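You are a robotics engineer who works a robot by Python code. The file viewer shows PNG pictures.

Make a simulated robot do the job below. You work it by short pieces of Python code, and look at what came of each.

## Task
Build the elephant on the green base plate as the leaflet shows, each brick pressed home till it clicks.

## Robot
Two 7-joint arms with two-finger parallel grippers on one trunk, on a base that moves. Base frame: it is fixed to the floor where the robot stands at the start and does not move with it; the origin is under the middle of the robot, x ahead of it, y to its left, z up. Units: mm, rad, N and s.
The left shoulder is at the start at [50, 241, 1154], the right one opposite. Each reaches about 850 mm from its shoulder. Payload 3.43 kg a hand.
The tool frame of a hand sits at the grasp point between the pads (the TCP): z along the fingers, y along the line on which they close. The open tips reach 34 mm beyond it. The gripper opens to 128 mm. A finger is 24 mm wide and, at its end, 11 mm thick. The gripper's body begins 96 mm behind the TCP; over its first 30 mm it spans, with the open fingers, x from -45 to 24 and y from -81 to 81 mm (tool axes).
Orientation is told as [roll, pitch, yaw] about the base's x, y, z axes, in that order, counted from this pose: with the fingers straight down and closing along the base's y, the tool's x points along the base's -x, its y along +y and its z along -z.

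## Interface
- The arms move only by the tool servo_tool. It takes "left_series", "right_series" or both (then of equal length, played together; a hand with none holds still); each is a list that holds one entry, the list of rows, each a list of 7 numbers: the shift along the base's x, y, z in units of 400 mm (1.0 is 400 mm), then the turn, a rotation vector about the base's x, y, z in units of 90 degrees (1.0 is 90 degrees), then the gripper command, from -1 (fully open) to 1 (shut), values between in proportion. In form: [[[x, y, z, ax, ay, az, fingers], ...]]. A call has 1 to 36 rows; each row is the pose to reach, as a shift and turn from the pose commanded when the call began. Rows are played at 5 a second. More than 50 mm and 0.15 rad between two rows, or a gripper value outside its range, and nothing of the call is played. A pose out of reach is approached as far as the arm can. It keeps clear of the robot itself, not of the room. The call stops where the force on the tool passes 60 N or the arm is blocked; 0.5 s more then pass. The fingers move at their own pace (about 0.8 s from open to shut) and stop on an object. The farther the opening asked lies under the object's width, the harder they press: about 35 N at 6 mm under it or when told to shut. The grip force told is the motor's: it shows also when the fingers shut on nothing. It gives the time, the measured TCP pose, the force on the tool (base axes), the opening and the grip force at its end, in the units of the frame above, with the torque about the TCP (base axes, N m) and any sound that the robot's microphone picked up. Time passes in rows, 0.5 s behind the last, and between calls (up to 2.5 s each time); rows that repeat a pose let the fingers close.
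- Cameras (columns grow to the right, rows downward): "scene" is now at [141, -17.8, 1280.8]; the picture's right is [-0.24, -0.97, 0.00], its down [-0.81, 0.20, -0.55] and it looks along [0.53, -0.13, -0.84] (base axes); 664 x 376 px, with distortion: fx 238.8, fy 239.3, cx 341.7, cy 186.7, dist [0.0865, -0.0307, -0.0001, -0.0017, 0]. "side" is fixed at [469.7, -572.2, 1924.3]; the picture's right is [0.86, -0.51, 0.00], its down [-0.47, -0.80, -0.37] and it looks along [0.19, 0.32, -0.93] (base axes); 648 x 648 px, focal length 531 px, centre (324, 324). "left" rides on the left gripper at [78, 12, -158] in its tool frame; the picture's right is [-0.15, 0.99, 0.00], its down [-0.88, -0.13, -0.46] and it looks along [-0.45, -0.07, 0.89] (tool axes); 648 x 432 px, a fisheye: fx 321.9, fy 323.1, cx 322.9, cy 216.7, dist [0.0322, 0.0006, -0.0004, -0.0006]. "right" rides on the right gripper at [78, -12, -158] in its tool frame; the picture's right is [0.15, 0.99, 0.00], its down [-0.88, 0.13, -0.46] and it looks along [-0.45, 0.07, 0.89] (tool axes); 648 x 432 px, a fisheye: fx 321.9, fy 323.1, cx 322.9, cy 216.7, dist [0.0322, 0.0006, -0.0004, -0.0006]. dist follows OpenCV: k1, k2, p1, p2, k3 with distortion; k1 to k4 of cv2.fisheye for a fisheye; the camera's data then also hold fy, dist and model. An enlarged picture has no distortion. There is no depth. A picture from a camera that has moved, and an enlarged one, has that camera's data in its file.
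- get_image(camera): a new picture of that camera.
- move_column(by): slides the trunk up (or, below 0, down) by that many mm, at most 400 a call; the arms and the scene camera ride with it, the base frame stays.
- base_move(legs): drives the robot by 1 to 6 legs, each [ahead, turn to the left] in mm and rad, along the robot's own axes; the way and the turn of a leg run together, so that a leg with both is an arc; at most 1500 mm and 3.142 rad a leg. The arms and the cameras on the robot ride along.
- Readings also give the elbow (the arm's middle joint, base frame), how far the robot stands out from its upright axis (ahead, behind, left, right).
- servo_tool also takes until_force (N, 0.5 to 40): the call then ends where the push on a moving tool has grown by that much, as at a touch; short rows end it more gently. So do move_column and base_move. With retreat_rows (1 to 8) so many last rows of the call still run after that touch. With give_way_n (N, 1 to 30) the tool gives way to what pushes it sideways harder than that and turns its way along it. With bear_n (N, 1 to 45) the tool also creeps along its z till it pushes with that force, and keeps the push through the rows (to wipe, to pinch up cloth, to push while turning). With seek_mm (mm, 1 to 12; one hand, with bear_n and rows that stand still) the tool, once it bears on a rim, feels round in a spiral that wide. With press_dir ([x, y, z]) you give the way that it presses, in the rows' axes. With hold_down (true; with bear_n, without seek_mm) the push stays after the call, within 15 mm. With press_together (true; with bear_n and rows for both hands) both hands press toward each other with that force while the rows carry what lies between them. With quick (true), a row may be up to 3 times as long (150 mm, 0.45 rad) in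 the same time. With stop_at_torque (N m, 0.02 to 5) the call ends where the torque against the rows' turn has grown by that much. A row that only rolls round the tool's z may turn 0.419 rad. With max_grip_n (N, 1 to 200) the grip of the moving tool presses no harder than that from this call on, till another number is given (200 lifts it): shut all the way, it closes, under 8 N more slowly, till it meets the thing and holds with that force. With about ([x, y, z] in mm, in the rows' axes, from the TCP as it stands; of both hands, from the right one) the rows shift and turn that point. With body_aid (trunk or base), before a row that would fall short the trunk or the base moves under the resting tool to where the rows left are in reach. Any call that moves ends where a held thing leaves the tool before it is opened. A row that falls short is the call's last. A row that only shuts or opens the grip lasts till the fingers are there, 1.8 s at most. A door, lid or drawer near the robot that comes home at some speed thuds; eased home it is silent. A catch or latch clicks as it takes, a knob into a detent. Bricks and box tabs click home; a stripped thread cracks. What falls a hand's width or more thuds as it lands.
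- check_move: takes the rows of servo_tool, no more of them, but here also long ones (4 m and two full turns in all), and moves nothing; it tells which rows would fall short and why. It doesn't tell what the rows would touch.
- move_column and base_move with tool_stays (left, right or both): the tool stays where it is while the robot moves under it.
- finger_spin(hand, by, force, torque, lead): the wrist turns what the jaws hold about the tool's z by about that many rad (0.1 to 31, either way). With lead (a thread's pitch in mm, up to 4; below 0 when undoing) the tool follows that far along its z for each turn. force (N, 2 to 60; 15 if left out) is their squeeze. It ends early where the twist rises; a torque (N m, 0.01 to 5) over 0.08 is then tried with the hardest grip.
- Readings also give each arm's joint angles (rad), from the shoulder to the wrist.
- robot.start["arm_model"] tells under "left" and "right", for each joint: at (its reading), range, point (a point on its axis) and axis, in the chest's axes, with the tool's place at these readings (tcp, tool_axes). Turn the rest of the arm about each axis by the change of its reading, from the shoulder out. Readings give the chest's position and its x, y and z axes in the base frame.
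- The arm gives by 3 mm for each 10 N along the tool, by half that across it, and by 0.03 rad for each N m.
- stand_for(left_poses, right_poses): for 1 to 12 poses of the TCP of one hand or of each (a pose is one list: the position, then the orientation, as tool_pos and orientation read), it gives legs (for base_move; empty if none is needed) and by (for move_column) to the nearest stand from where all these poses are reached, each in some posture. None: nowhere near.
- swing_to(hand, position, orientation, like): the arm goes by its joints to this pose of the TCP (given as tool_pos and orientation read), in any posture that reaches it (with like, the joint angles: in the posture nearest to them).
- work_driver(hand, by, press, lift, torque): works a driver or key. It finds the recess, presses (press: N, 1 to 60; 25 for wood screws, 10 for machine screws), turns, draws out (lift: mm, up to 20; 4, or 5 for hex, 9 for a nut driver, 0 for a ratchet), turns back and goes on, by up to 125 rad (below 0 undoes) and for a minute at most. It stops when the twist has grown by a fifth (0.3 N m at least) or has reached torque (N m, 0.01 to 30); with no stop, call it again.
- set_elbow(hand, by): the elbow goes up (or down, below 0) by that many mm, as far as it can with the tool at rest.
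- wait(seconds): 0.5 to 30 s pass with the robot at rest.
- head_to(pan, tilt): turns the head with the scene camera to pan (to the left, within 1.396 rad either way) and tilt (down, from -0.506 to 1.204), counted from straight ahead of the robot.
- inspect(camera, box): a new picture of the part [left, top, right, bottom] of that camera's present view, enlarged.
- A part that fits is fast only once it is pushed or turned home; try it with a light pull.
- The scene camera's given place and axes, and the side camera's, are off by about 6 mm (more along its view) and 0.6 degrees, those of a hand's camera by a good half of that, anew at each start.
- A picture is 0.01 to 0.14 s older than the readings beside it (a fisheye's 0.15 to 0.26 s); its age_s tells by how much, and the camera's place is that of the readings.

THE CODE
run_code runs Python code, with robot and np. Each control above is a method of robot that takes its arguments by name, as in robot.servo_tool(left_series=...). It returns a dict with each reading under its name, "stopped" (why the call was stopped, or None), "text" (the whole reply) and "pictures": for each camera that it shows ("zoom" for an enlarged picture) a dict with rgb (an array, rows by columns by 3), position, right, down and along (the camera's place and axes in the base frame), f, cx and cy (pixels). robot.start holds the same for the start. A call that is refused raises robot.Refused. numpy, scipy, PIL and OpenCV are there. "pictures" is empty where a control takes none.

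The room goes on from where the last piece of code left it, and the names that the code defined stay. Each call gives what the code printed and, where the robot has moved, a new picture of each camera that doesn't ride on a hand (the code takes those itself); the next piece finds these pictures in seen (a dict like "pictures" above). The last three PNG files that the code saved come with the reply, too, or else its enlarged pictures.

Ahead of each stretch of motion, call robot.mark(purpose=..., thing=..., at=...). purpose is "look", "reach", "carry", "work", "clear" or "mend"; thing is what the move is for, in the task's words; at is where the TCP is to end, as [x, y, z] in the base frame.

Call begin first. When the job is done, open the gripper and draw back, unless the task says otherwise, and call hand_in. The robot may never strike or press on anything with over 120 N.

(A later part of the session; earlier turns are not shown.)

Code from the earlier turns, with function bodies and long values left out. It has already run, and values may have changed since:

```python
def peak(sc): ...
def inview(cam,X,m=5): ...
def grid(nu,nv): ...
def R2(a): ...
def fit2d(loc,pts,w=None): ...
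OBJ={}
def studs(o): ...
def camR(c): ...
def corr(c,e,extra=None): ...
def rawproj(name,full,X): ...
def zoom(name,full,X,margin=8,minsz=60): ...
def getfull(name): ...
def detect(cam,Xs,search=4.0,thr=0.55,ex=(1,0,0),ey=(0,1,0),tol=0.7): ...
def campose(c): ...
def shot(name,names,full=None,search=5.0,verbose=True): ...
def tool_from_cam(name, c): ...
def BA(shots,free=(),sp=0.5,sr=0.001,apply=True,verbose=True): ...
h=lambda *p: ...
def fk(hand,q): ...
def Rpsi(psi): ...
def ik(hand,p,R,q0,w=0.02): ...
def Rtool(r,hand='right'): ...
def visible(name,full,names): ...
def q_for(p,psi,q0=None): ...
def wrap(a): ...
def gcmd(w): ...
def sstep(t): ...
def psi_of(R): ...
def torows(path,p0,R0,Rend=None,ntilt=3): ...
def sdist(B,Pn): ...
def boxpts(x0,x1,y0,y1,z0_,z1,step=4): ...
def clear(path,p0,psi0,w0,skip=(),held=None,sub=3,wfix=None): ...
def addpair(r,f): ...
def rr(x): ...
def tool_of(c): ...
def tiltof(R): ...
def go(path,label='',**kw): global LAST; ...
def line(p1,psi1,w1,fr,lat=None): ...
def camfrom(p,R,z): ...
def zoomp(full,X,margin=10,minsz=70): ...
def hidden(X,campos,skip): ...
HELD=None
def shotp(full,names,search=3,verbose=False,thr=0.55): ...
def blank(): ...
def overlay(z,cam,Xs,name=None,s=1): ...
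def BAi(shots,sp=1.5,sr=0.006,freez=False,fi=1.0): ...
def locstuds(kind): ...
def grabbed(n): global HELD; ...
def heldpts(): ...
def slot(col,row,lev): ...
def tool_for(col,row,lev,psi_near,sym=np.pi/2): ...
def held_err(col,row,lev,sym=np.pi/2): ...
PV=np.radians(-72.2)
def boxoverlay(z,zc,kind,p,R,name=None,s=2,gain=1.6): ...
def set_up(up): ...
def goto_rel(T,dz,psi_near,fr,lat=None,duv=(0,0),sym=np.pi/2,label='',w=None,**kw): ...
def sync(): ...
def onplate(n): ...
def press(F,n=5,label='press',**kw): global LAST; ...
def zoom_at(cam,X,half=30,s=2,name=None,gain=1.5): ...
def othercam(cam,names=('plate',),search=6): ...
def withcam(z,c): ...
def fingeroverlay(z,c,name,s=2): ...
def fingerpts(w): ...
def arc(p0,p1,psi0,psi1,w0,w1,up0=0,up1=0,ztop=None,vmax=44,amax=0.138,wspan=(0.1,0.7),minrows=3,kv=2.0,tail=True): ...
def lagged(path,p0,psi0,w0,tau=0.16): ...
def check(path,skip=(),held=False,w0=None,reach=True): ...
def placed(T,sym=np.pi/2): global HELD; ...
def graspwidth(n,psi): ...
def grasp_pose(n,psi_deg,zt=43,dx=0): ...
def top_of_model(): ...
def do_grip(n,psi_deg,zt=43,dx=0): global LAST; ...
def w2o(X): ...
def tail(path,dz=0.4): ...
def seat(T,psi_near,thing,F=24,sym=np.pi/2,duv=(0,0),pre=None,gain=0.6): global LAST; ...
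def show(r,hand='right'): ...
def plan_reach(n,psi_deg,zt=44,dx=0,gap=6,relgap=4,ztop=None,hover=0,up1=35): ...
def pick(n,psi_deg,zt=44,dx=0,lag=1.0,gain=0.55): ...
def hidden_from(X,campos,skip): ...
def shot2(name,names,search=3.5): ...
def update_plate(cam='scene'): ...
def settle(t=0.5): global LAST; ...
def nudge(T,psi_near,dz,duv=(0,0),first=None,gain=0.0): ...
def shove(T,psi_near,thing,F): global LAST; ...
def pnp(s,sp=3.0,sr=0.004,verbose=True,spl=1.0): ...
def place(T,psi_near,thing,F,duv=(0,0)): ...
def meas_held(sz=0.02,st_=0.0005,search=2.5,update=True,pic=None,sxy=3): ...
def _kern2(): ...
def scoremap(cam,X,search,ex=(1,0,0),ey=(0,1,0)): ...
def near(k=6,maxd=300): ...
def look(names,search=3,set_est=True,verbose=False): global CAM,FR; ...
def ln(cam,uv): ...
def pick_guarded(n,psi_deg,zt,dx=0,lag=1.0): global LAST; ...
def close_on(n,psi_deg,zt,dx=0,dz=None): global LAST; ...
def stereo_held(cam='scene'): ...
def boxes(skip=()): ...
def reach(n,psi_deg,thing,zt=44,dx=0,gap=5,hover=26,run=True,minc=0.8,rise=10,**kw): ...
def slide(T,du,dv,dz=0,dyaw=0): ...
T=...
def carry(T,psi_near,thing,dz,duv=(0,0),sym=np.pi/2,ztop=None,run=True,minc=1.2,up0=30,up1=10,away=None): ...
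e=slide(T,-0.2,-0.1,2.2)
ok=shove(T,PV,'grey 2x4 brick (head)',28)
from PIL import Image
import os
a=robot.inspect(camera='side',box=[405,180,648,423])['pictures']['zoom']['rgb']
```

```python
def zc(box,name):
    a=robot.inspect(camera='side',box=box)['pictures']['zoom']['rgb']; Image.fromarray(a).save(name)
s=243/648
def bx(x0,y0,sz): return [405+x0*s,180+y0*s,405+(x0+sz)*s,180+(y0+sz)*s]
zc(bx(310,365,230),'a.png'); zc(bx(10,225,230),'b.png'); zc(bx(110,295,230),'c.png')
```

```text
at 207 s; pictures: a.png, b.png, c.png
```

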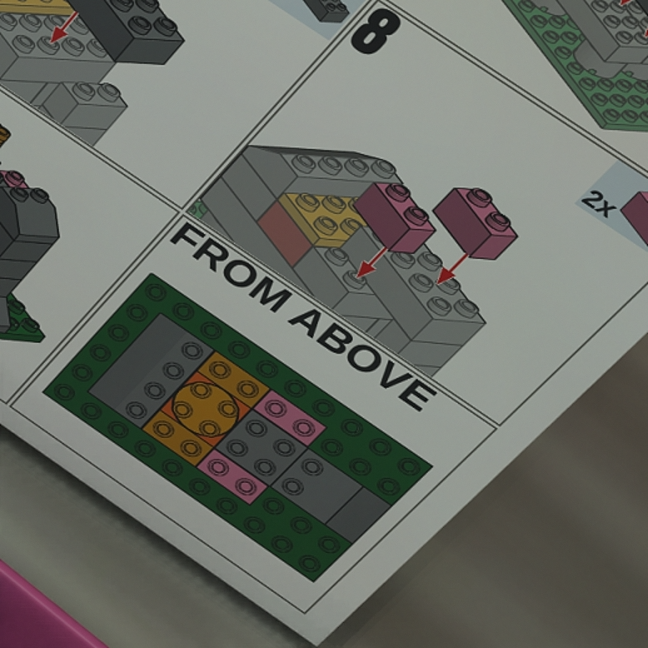

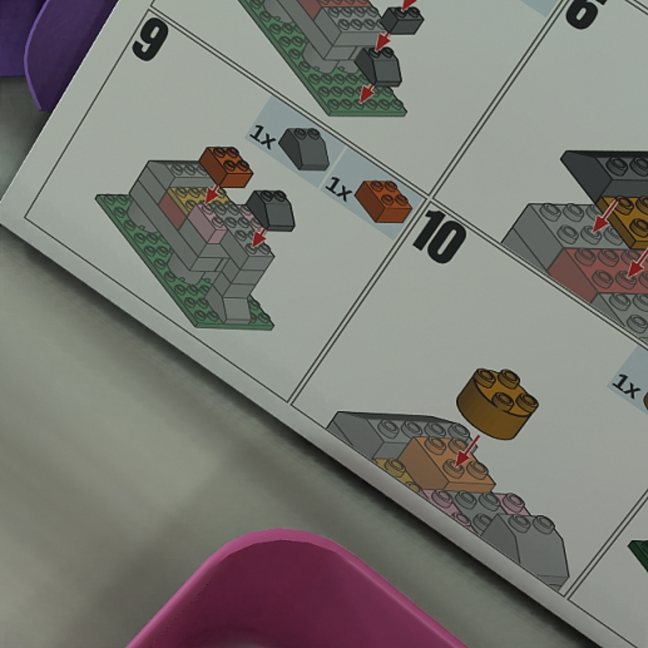

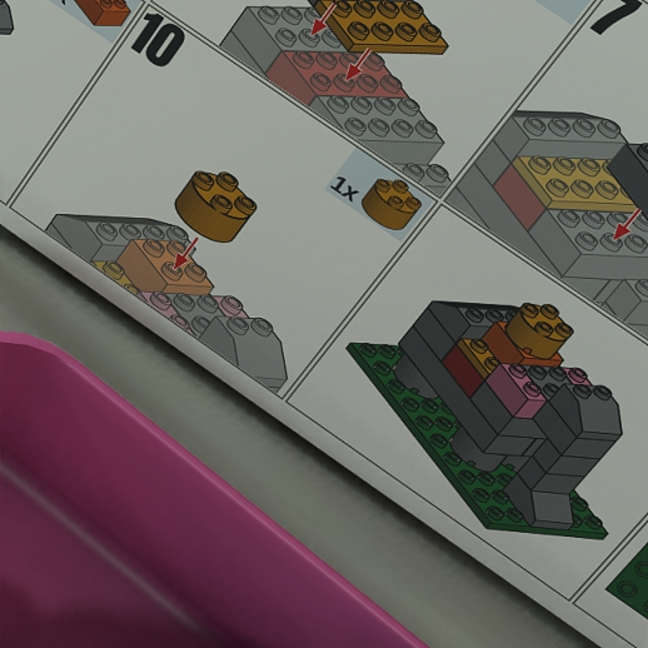

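```python
psiU=OBJ['plate']['yaw']-np.pi/2; print(np.degrees(psiU))
for row in (1,4):
  for dx in (-6,-5,-4,4,5,6):
    for zt in (48.6,49.2):
        p=slot(5.5,row,57.6)+[0,0,zt]+Rpsi(psiU)@[dx,0,0]
        B=boxes()
        out=[]
        for w in (31.5,39.6):
            Pn=fingerpts(w)@Rpsi(psiU).T+p
            out+= [sdist([b for b in B if b[0].startswith('gA')],Pn),sdist([b for b in B if not b[0].startswith('gA')],Pn)]
        print(row,dx,zt,out)
reach('p1',-96.5,'pink 1x2 brick (ear)',zt=48.8,dx=5,run=False,ztop=935,rise=45,minc=3)
```

```text
-159.6383402002414
1 -6 48.6 [(2.0, 'gA'), (1.5, 'yp.stud'), (2.0, 'gA'), (1.5, 'yp.stud')]
1 -6 49.2 [(2.0, 'gA'), (2.1, 'yp.stud'), (2.0, 'gA'), (2.1, 'yp.stud')]
1 -5 48.6 [(1.0, 'gA'), (1.5, 'yp.stud'), (1.0, 'gA'), (1.5, 'yp.stud')]
1 -5 49.2 [(1.0, 'gA'), (2.1, 'yp.stud'), (1.0, 'gA'), (2.1, 'yp.stud')]
1 -4 48.6 [(-0.0, 'gA'), (1.5, 'yp.stud'), (-0.0, 'gA'), (1.5, 'yp.stud')]
1 -4 49.2 [(-0.0, 'gA'), (2.1, 'yp.stud'), (-0.0, 'gA'), (2.1, 'yp.stud')]
1 4 48.6 [(-6.9, 'gA'), (1.5, 'yp.stud'), (-6.9, 'gA'), (1.5, 'yp.stud')]
1 4 49.2 [(-6.3, 'gA'), (2.1, 'yp.stud'), (-6.3, 'gA'), (2.1, 'yp.stud')]
1 5 48.6 [(-6.9, 'gA'), (1.5, 'yp.stud'), (-6.9, 'gA'), (1.5, 'yp.stud')]
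1 5 49.2 [(-6.3, 'gA'), (2.1, 'yp.stud'), (-6.3, 'gA'), (2.1, 'yp.stud')]
1 6 48.6 [(-6.9, 'gA'), (1.5, 'yp.stud'), (-6.9, 'gA'), (1.5, 'yp.stud')]
1 6 49.2 [(-6.3, 'gA'), (2.1, 'yp.stud'), (-6.3, 'gA'), (2.1, 'yp.stud')]
4 -6 48.6 [(-6.9, 'gA'), (1.5, 'yp.stud'), (-6.9, 'gA'), (1.5, 'yp.stud')]
4 -6 49.2 [(-6.3, 'gA'), (2.1, 'yp.stud'), (-6.3, 'gA'), (2.1, 'yp.stud')]
4 -5 48.6 [(-6.9, 'gA'), (1.5, 'yp.stud'), (-6.9, 'gA'), (1.5, 'yp.stud')]
4 -5 49.2 [(-6.3, 'gA'), (2.1, 'yp.stud'), (-6.3, 'gA'), (2.1, 'yp.stud')]
4 -4 48.6 [(-6.9, 'gA'), (1.5, 'yp.stud'), (-6.9, 'gA'), (1.5, 'yp.stud')]
4 -4 49.2 [(-6.3, 'gA'), (2.1, 'yp.stud'), (-6.3, 'gA'), (2.1, 'yp.stud')]
4 4 48.6 [(-0.0, 'gA'), (1.5, 'yp.stud'), (-0.0, 'gA'), (1.5, 'yp.stud')]
4 4 49.2 [(-0.0, 'gA'), (2.1, 'yp.stud'), (-0.0, 'gA'), (2.1, 'yp.stud')]
4 5 48.6 [(1.0, 'gA'), (1.5, 'yp.stud'), (1.0, 'gA'), (1.5, 'yp.stud')]
4 5 49.2 [(1.0, 'gA'), (2.1, 'yp.stud'), (1.0, 'gA'), (2.1, 'yp.stud')]
4 6 48.6 [(2.0, 'gA'), (1.5, 'yp.stud'), (2.0, 'gA'), (1.5, 'yp.stud')]
4 6 49.2 [(2.0, 'gA'), (2.1, 'yp.stud'), (2.0, 'gA'), (2.1, 'yp.stud')]
14 rows; clearance [(3.9, 'gA'), (11.8, 's4'), (17.1, 'p1')]
every row is in reach
at grasp (16.4, 'plate')
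NOT RUN
at 207 s; pictures: scene, side
```

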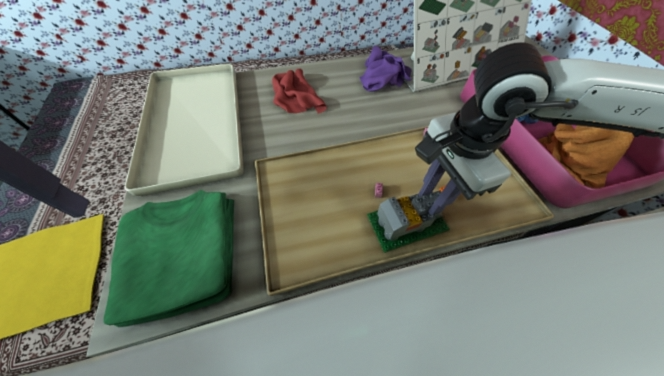

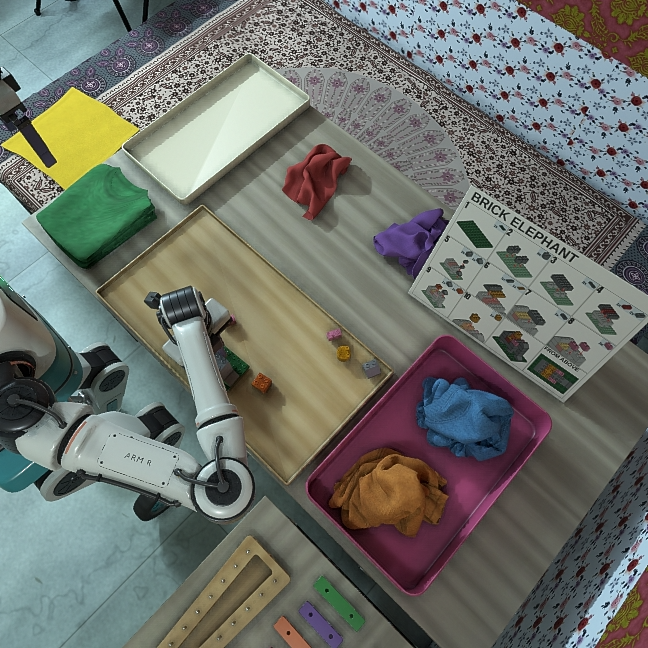

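```python
ok=reach('p1',-96.5,'pink 1x2 brick (ear)',zt=48.8,dx=5.5,ztop=935,rise=45,minc=3,hover=20); print(ok)
```

```text
14 rows; clearance [(3.9, 'gA'), (8.2, 's4'), (12.2, 'p1')]
every row is in reach
at grasp (16.6, 'plate')
reach 14 rows time_s=210.3; tool_pos=[518.7, -56.3, 852.7]; ft_force=[-0.1, -0.5, 0.6]; torque=[0.0, 0.03, 0.01]; gripper_width=41.4; grasp_force=0.0; joint angles=[1.29, 0.79, -1.45, 1.94, -1.78, 1.56, -0.05] 
pnp n 13 rms 0.049 e [ 0.3  3.5 -0.2] [-2.1 -0.4  0.6] plate moved [-1.01 -0.12] 0.04 s4:1:0.01 yp:1:0.17 plate:9:0.01 p1:2:0.00
tool [519.33 -53.66 853.16] psi -96.59 tilt [-0.  3.] | vs est [-0.99  0.1   0.7 ] -0.05 | vs read [0.6 2.6 0.5]
True
at 210 s; pictures: scene, side, 1172_zoom.png, 1173_zoom.png, 1174_zoom.png
```

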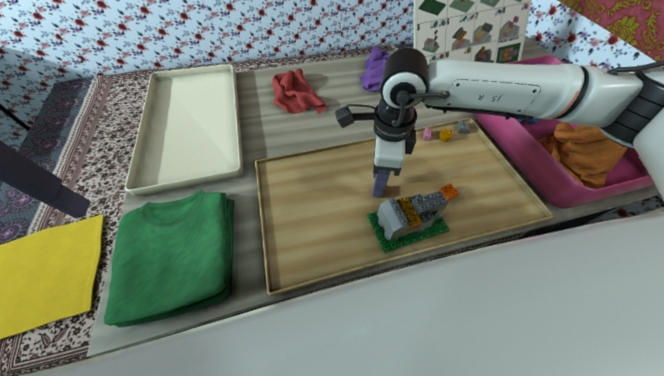

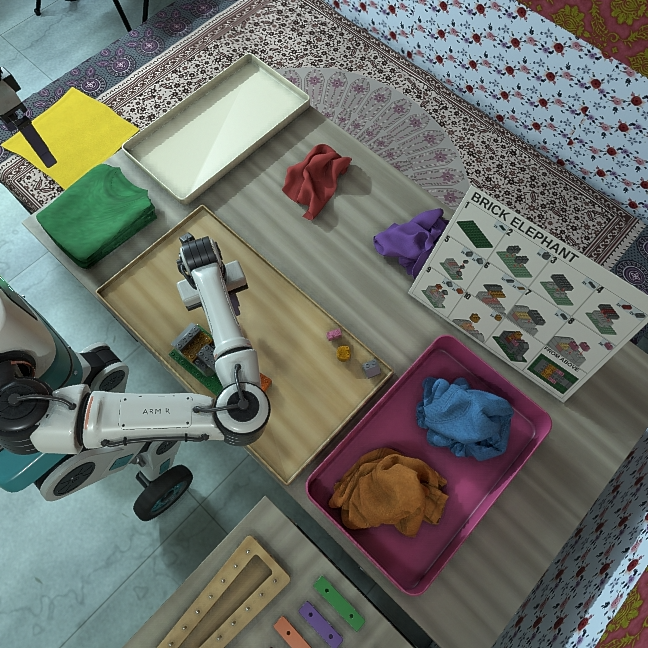

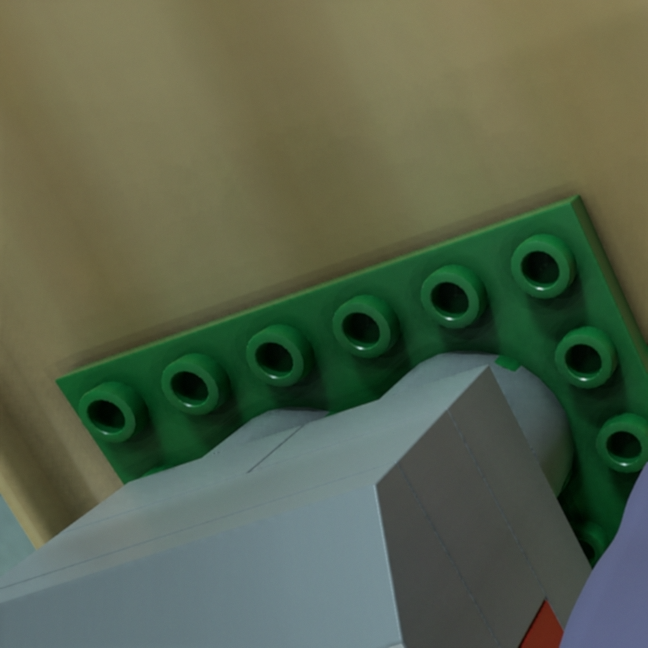

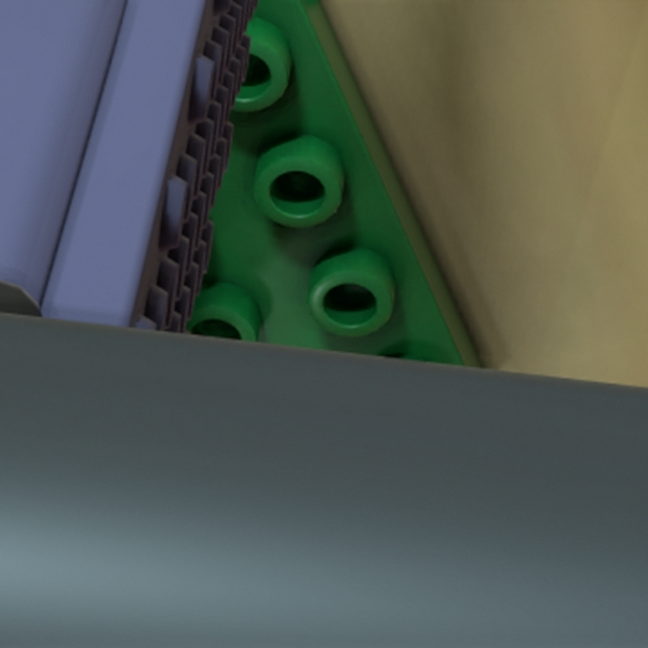

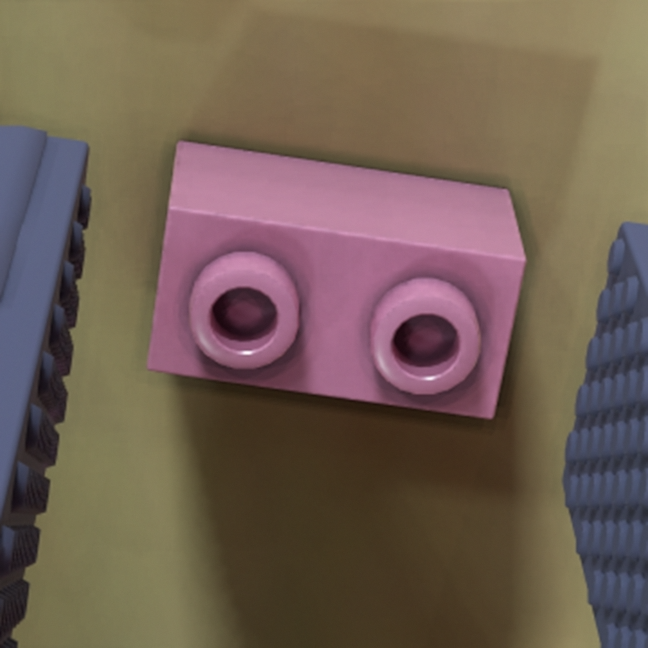

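```python
ok=pick('p1',-96.5,48.8,5.5); print(ok, HELD['p'])
```

```text
pick move [  0.99  -0.1  -20.7 ] 0.05
pick 7 rows time_s=212.4; tool_pos=[519.3, -55.6, 833.8]; ft_force=[-0.4, -0.2, 0.4]; torque=[0.01, 0.0, -0.03]; gripper_width=30.5; grasp_force=35.1; joint angles=[1.25, 0.78, -1.47, 1.92, -1.82, 1.52, -0.06] 
pnp n 8 rms 0.013 e [-0.2  3.1  0.7] [-1.4  0.2  1.4] plate moved [ 0. -0.] -0.0 plate:8:0.00
tool [520.23 -53.53 833.22] psi -96.58 tilt [1.5 2.8] | vs est [-0.08  0.23  0.76] -0.04 | vs read [ 0.9  2.1 -0.6]
held 2 / 2 score 0.76 rms 0.008 change [-0.71 -0.18  0.  ] [-0.   0.  -0.9] p [-6.48  0.08 49.56] yaw 89.9 up [ 1.2 -2.9]
True [-6.48390487  0.07950387 49.55615368]
at 212 s; pictures: scene, side, 1178_zoom.png, 1179_zoom.png, 1180_zoom.png
```

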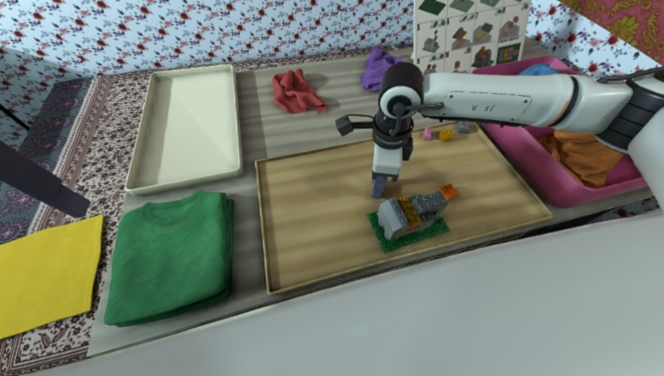

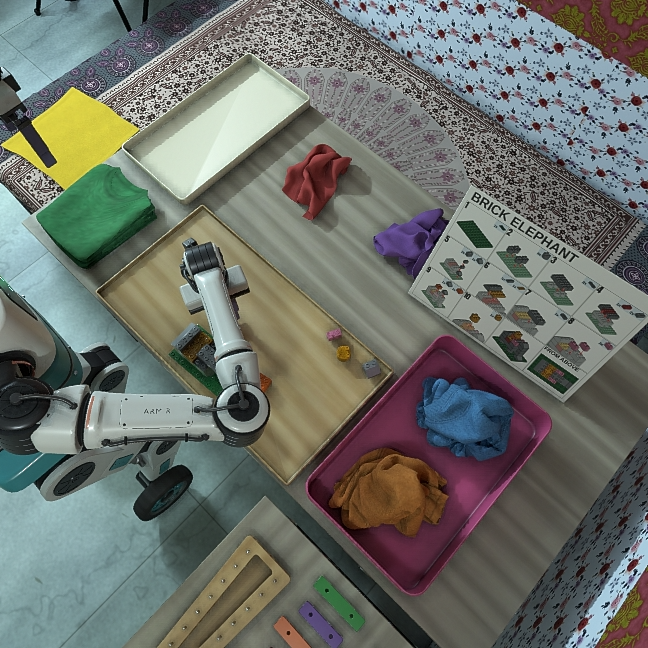

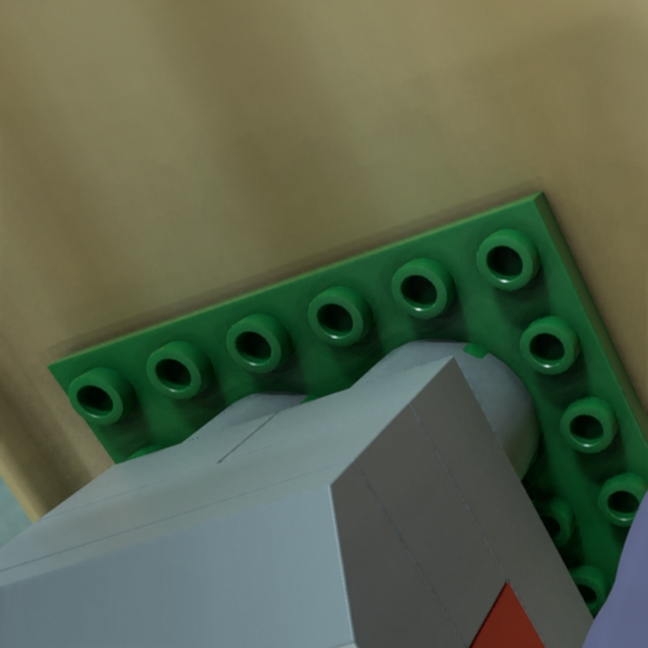

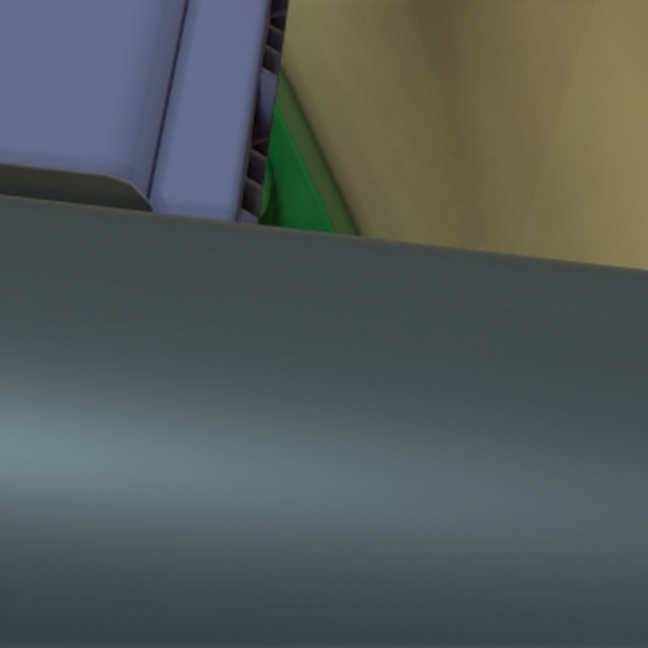

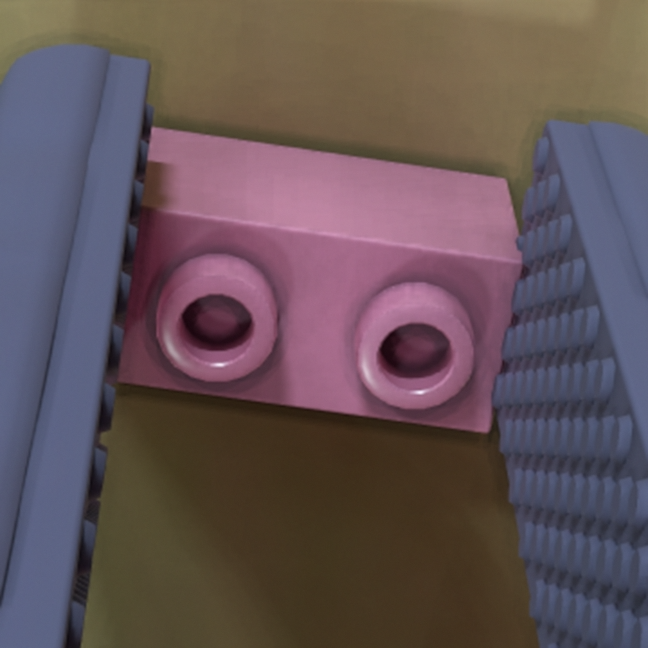

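```python
import copy
H0=copy.deepcopy(HELD)
meas_held(st_=0.0005,sz=1.5); H1=copy.deepcopy(HELD)
HELD=copy.deepcopy(H0)
update_plate()
T=(5.5,4,57.6)
PU=OBJ['plate']['yaw']-np.pi/2; PV=OBJ['plate']['yaw']
for dz,dv in ((9,2.5),(9,3.5),(12,3)):
    carry(T,PU,'pink',dz,duv=(0.5,dv),ztop=930,run=False)
```

```text
held 2 / 2 score 0.76 rms 0.003 change [-0.03  0.02  0.06] [-0.   0.  -0.1] p [-6.52  0.09 49.62] yaw 89.9 up [ 1.2 -2.9]
scene pnp n 50 rms 0.088 e [ 0.1 -1.1 -0.5] [ 0.3 -0.8 -0. ] plate moved [-0.17 -0.12] -0.13 plate:17:0.02 gA:8:0.17 gC:2:0.01 yp:8:0.15 s4:4:0.07 or:4:0.02 p2:2:0.04 ry:4:0.08 sA:1:0.18
18 rows; clearance [(22.3, 'plate'), (22.5, 'yp'), (2.5, 'gA')]
every row is in reach
NOT RUN 2.5
18 rows; clearance [(22.3, 'plate'), (22.6, 'yp'), (3.6, 'gA'), (2.7, 'yp')]
every row is in reach
NOT RUN 2.7
18 rows; clearance [(22.3, 'plate'), (22.7, 'yp'), (3.0, 'gA')]
every row is in reach
NOT RUN 3.0
at 212 s; pictures: scene, side, 1190_zoom.png, 1191_zoom.png, 1192_zoom.png
```

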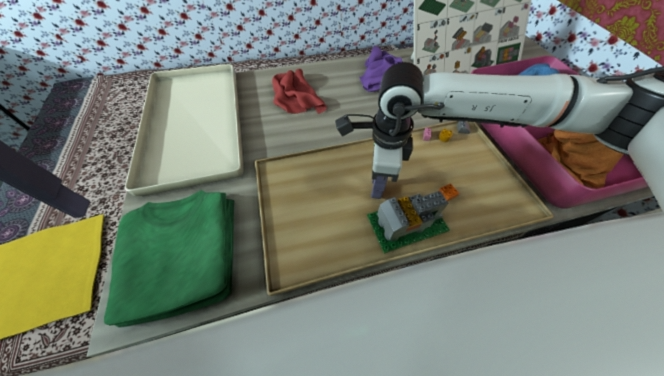

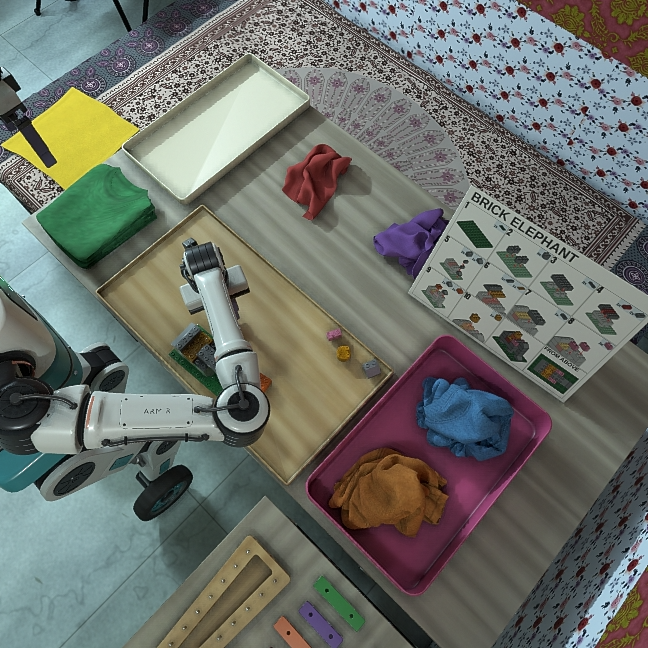

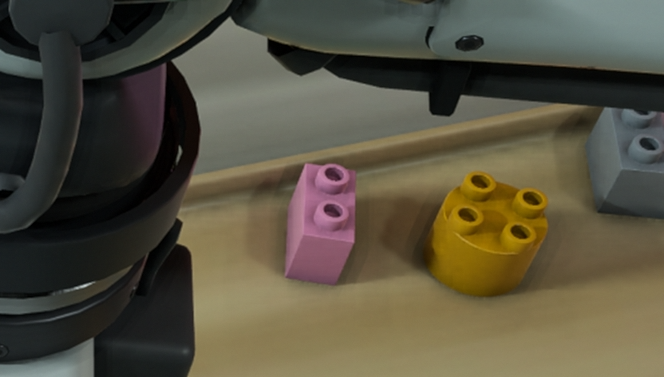

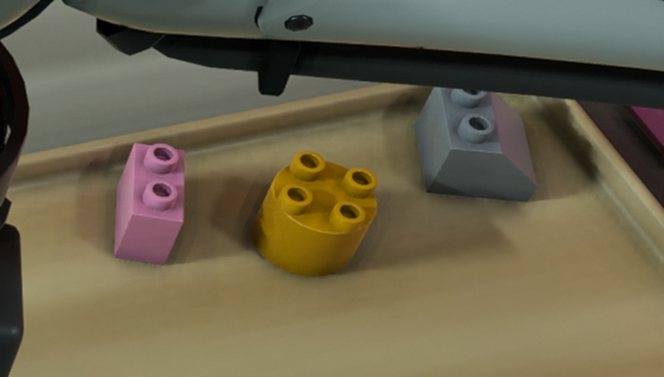

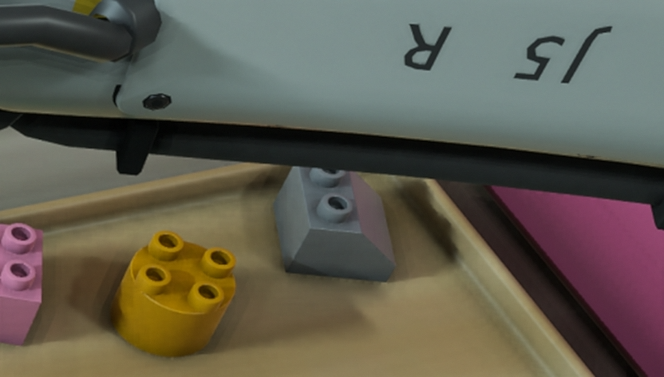

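```python
ok=carry(T,PU,'pink 1x2 brick (far ear)',9,duv=(0.5,2.8),ztop=928); print(ok)
```

```text
18 rows; clearance [(22.3, 'plate'), (24.6, 's4'), (20.6, 'yp'), (2.8, 'gA'), (2.7, 'yp')]
every row is in reach
carry 18 rows time_s=216.2; tool_pos=[475.9, -127.4, 906.1]; ft_force=[-0.2, -0.3, -0.8]; torque=[-0.01, 0.03, -0.03]; gripper_width=30.5; grasp_force=34.9; joint angles=[1.33, 1.07, -1.35, 2.22, -1.66, 1.64, 1.05] 
pnp n 27 rms 0.048 e [2.  3.5 2.1] [-4.5  1.   2.1] plate moved [-0.05  0.4 ] 0.02 plate:12:0.01 gA:4:0.02 s4:3:0.05 or:4:0.01 ry:4:0.01
tool [ 476.8  -124.07  907.32] psi -159.58 tilt [2.5 0.9] | vs est [1.01 0.11 1.09] 0.25 | vs read [0.9 3.3 1.2]
held 2 / 2 score 0.63 rms 0.047 change [-0.2   0.08  0.  ] [ 0.   0.  -0.3] p [-6.69  0.16 49.56] yaw 89.89 up [ 1.2 -2.9]
brick vs seat: u 1.26 v 3.43 z 10.10 yaw 0.25 deg, lean(u,v) [-0.2  1.2] mrad
True
at 216 s; pictures: scene, side, 1204_zoom.png, 1205_zoom.png, 1206_zoom.png
```

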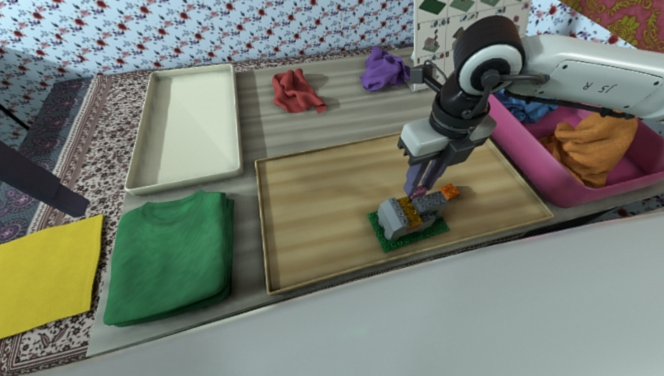

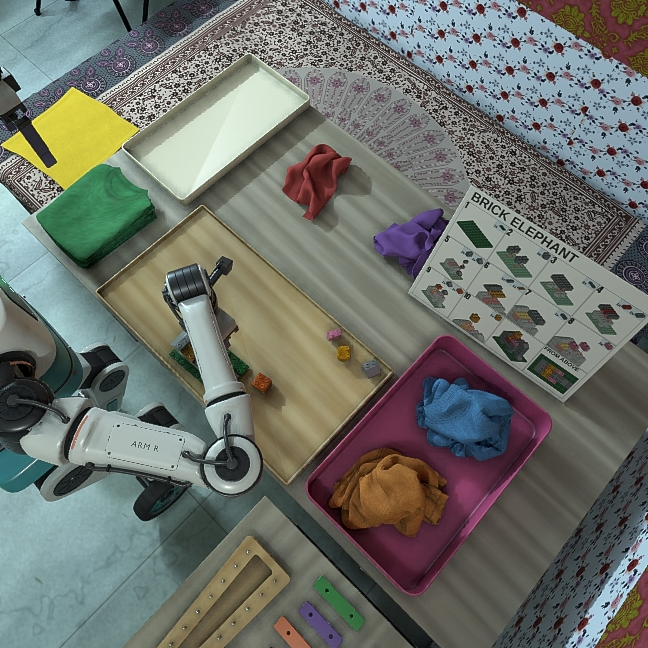

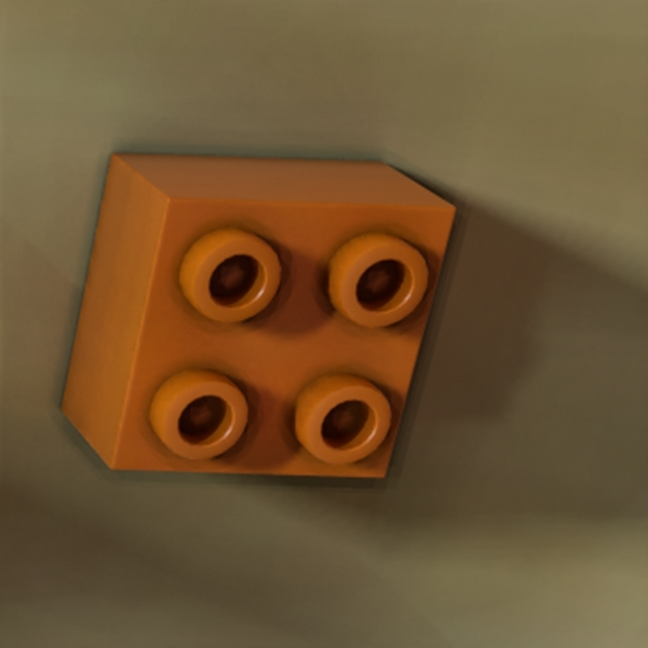

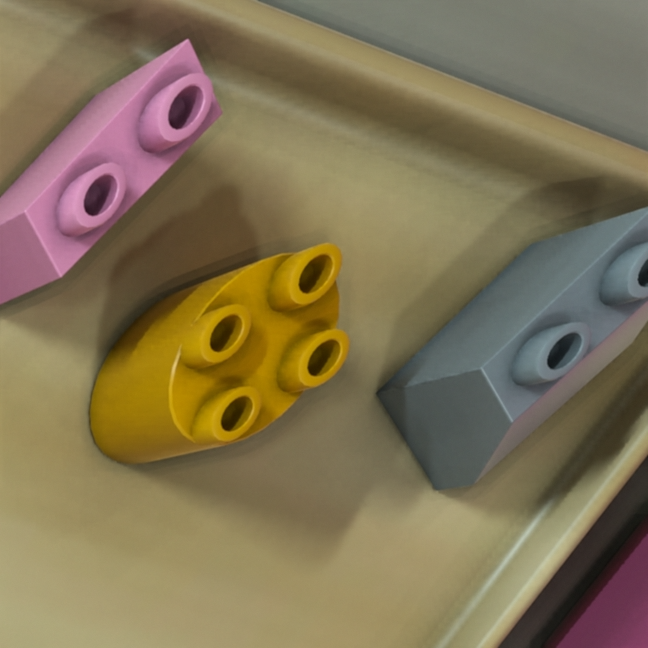

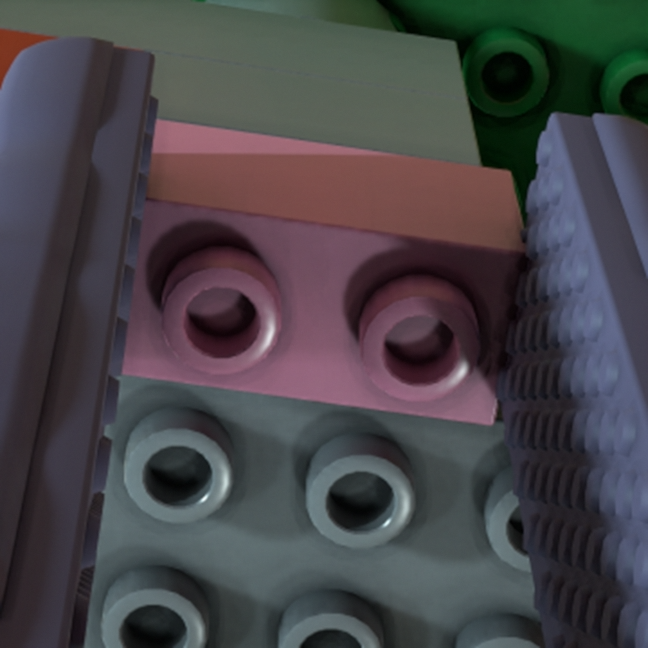

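```python
ok=place(T,PU,'pink 1x2 brick (far ear)',18,duv=(0.05,-0.1)); print(ok)
```

```text
nudge 6 rows time_s=217.5; tool_pos=[471.7, -126.5, 899.3]; ft_force=[0.7, -0.8, 4.9]; torque=[-0.05, 0.03, 0.03]; gripper_width=30.5; grasp_force=35.1; joint angles=[1.31, 1.08, -1.36, 2.24, -1.68, 1.63, 1.07] 
pnp n 23 rms 0.046 e [ 2.3  2.2 -0.1] [-1.2  2.6 -0.1] plate moved [-0.31 -0.2 ] -0.08 plate:12:0.00 gA:4:0.03 s4:3:0.03 or:4:0.00
tool [ 472.59 -124.66  900.1 ] psi -160.05 tilt [3.2 0.1] | vs est [-0.48 -0.47  1.08] -0.22 | vs read [0.9 1.8 0.8]
held 2 / 2 score 0.62 rms 0.047 change [0. 0. 0.] [ 0. -0.  0.] p [-6.69  0.16 49.56] yaw 89.89 up [ 1.2 -2.9]
brick vs seat: u 0.17 v -0.29 z 2.88 yaw -0.15 deg, lean(u,v) [0.1 0.2] mrad
time_s=219.3; tool_pos=[470.8, -125.9, 896.0]; ft_force=[-0.2, 0.3, 2.6]; torque=[0.0, 0.03, -0.01]; gripper_width=30.5; grasp_force=35.5; joint angles=[1.3, 1.07, -1.36, 2.23, -1.69, 1.62, 1.06] | STOP: stopped in row 6 (right hand): the force on the tool changed by as much as 
  extra {'heard': 'click'}
pnp n 23 rms 0.048 e [1.7 1.9 0.5] [-0.3  1.2  1.1] plate moved [0.85 0.13] 0.02 plate:12:0.00 gA:4:0.02 s4:3:0.04 or:4:0.00
tool [ 473.46 -124.51  896.77] psi -159.98 tilt [3.1 0.6] | vs est [ 0.87  0.15 -0.03] 0.07 | vs read [2.7 1.4 0.8]
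held 2 / 2 score 0.65 rms 0.045 change [-0.  0.  0.] [ 0. -0.  0.] p [-6.69  0.16 49.56] yaw 89.89 up [ 1.2 -2.9]
brick vs seat: u 0.17 v -0.29 z -0.45 yaw -0.09 deg, lean(u,v) [0.2 0.7] mrad
HEARD click OK
True
at 219 s; pictures: scene, side, 1221_zoom.png, 1222_zoom.png, 1223_zoom.png
```

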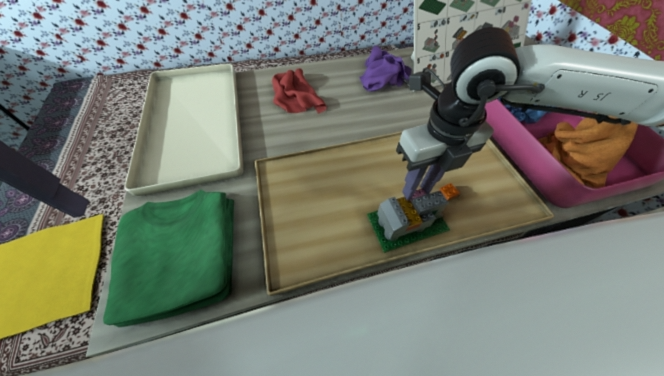

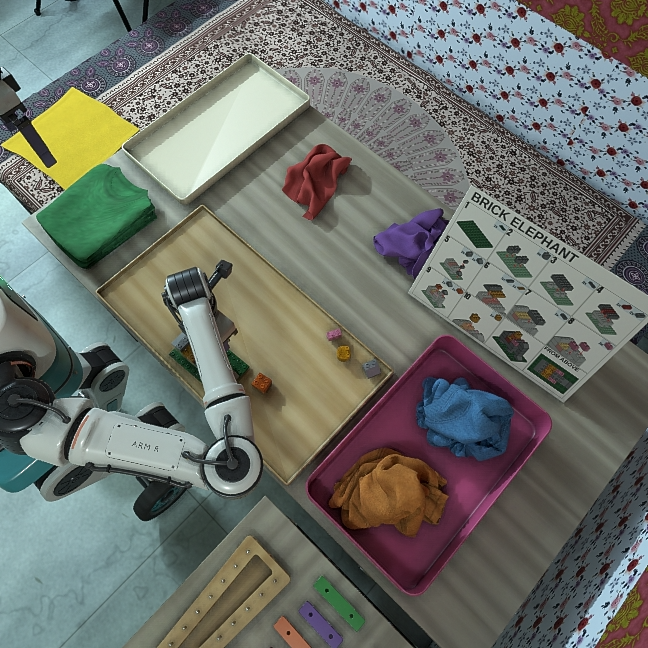

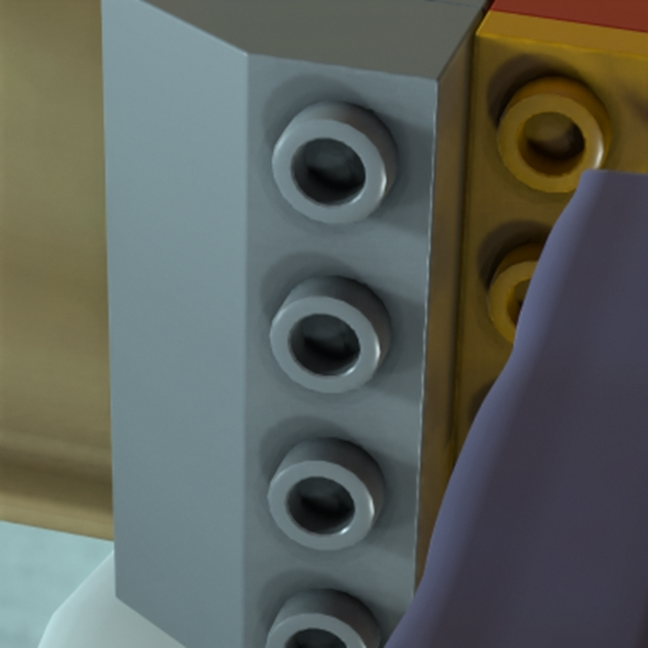

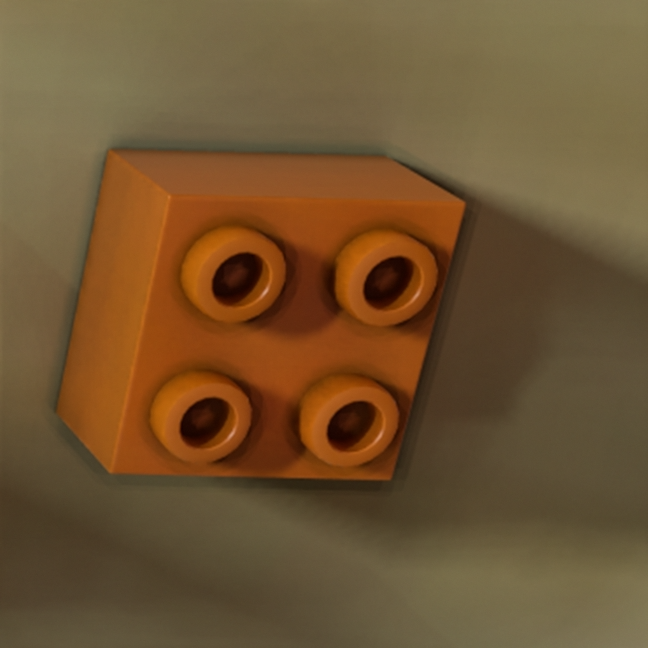

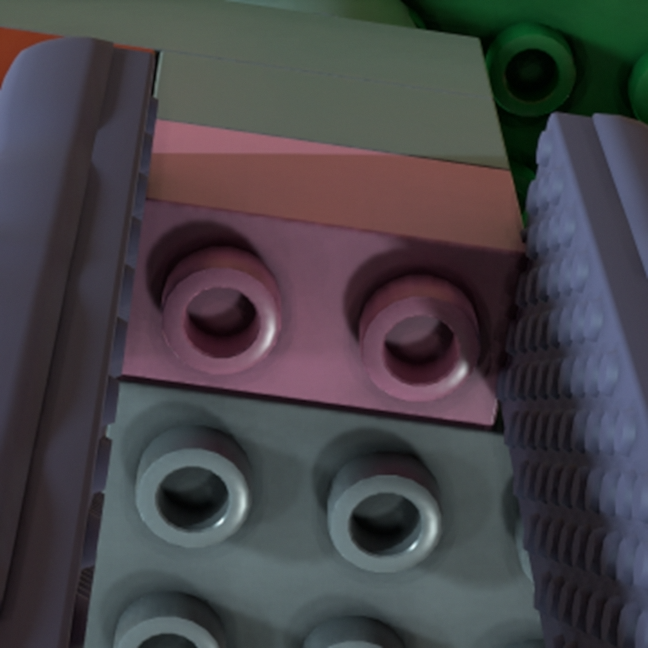

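```python
placed(T)
reach('p2',-101.2,'pink 1x2 brick (ear)',zt=49,dx=-5.5,run=False,ztop=930,rise=25,minc=1.5,hover=20)
```

```text
17 rows; clearance [(2.0, 'yp'), (2.3, 'gA'), (9.1, 'p1'), (12.4, 'p2')]
every row is in reach
at grasp (1.5, 'wall1')
NOT RUN
at 219 s; pictures: scene, side
```

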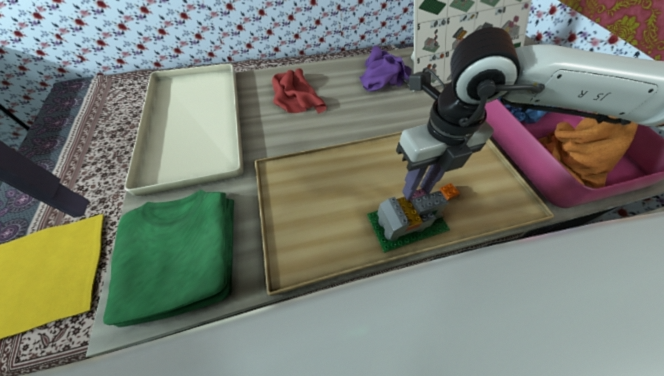

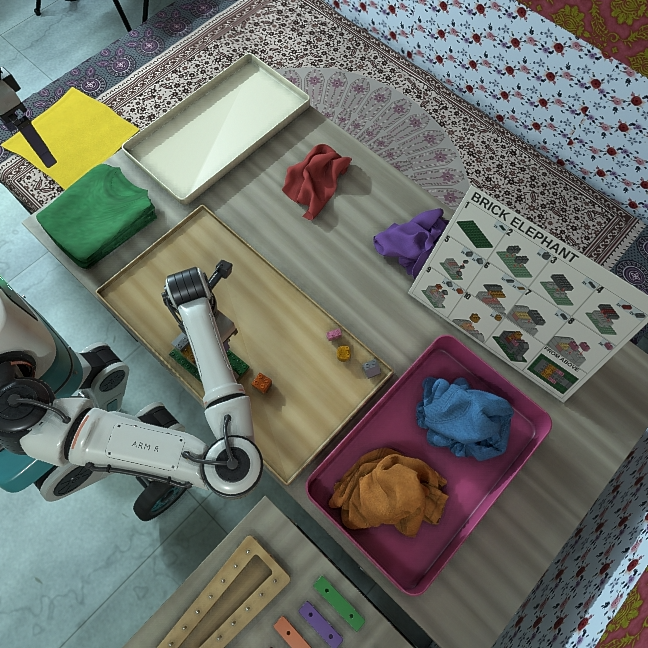

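```python
S=seen['side']
def ray(u,v,z):
    d=np.array(S['right'])*(u-S['cx'])/S['f']+np.array(S['down'])*(v-S['cy'])/S['f']+np.array(S['along']); p=np.array(S['position']); return p+d*(z-p[2])/d[2]
A,B=ray(408,293,779),ray(565,402,779); print(A.round(),B.round())
if min(A[0],B[0])>850:
    ok=reach('p2',-101.2,'pink 1x2 brick (ear)',zt=49,dx=-5.5,ztop=930,rise=25,minc=1.5,hover=20); print(ok)
```

```text
[ 917. -208.  779.] [1066. -603.  779.]
17 rows; clearance [(2.0, 'yp'), (2.3, 'gA'), (9.1, 'p1'), (12.4, 'p2')]
every row is in reach
at grasp (1.5, 'wall1')
reach 17 rows time_s=222.9; tool_pos=[710.0, -219.1, 853.0]; ft_force=[-0.2, -0.5, -0.2]; torque=[0.01, 0.01, -0.01]; gripper_width=42.5; grasp_force=0.2; joint angles=[1.32, 0.84, -1.36, 1.16, -1.73, 1.52, -0.81] 
pnp n 11 rms 0.05 e [1.3 3.  1.3] [0.2 0.9 0.6] plate moved [0. 0.] 0.0 p2:2:0.05 ry:4:0.07 sA:1:0.06 or:4:0.00
tool [ 710.54 -215.21  854.12] psi -101.2 tilt [ 3.  -2.1] | vs est [-0.65  0.27  1.46] -0.04 | vs read [0.5 3.9 1.1]
True
at 223 s; pictures: scene, side, 1231_zoom.png, 1232_zoom.png, 1233_zoom.png
```

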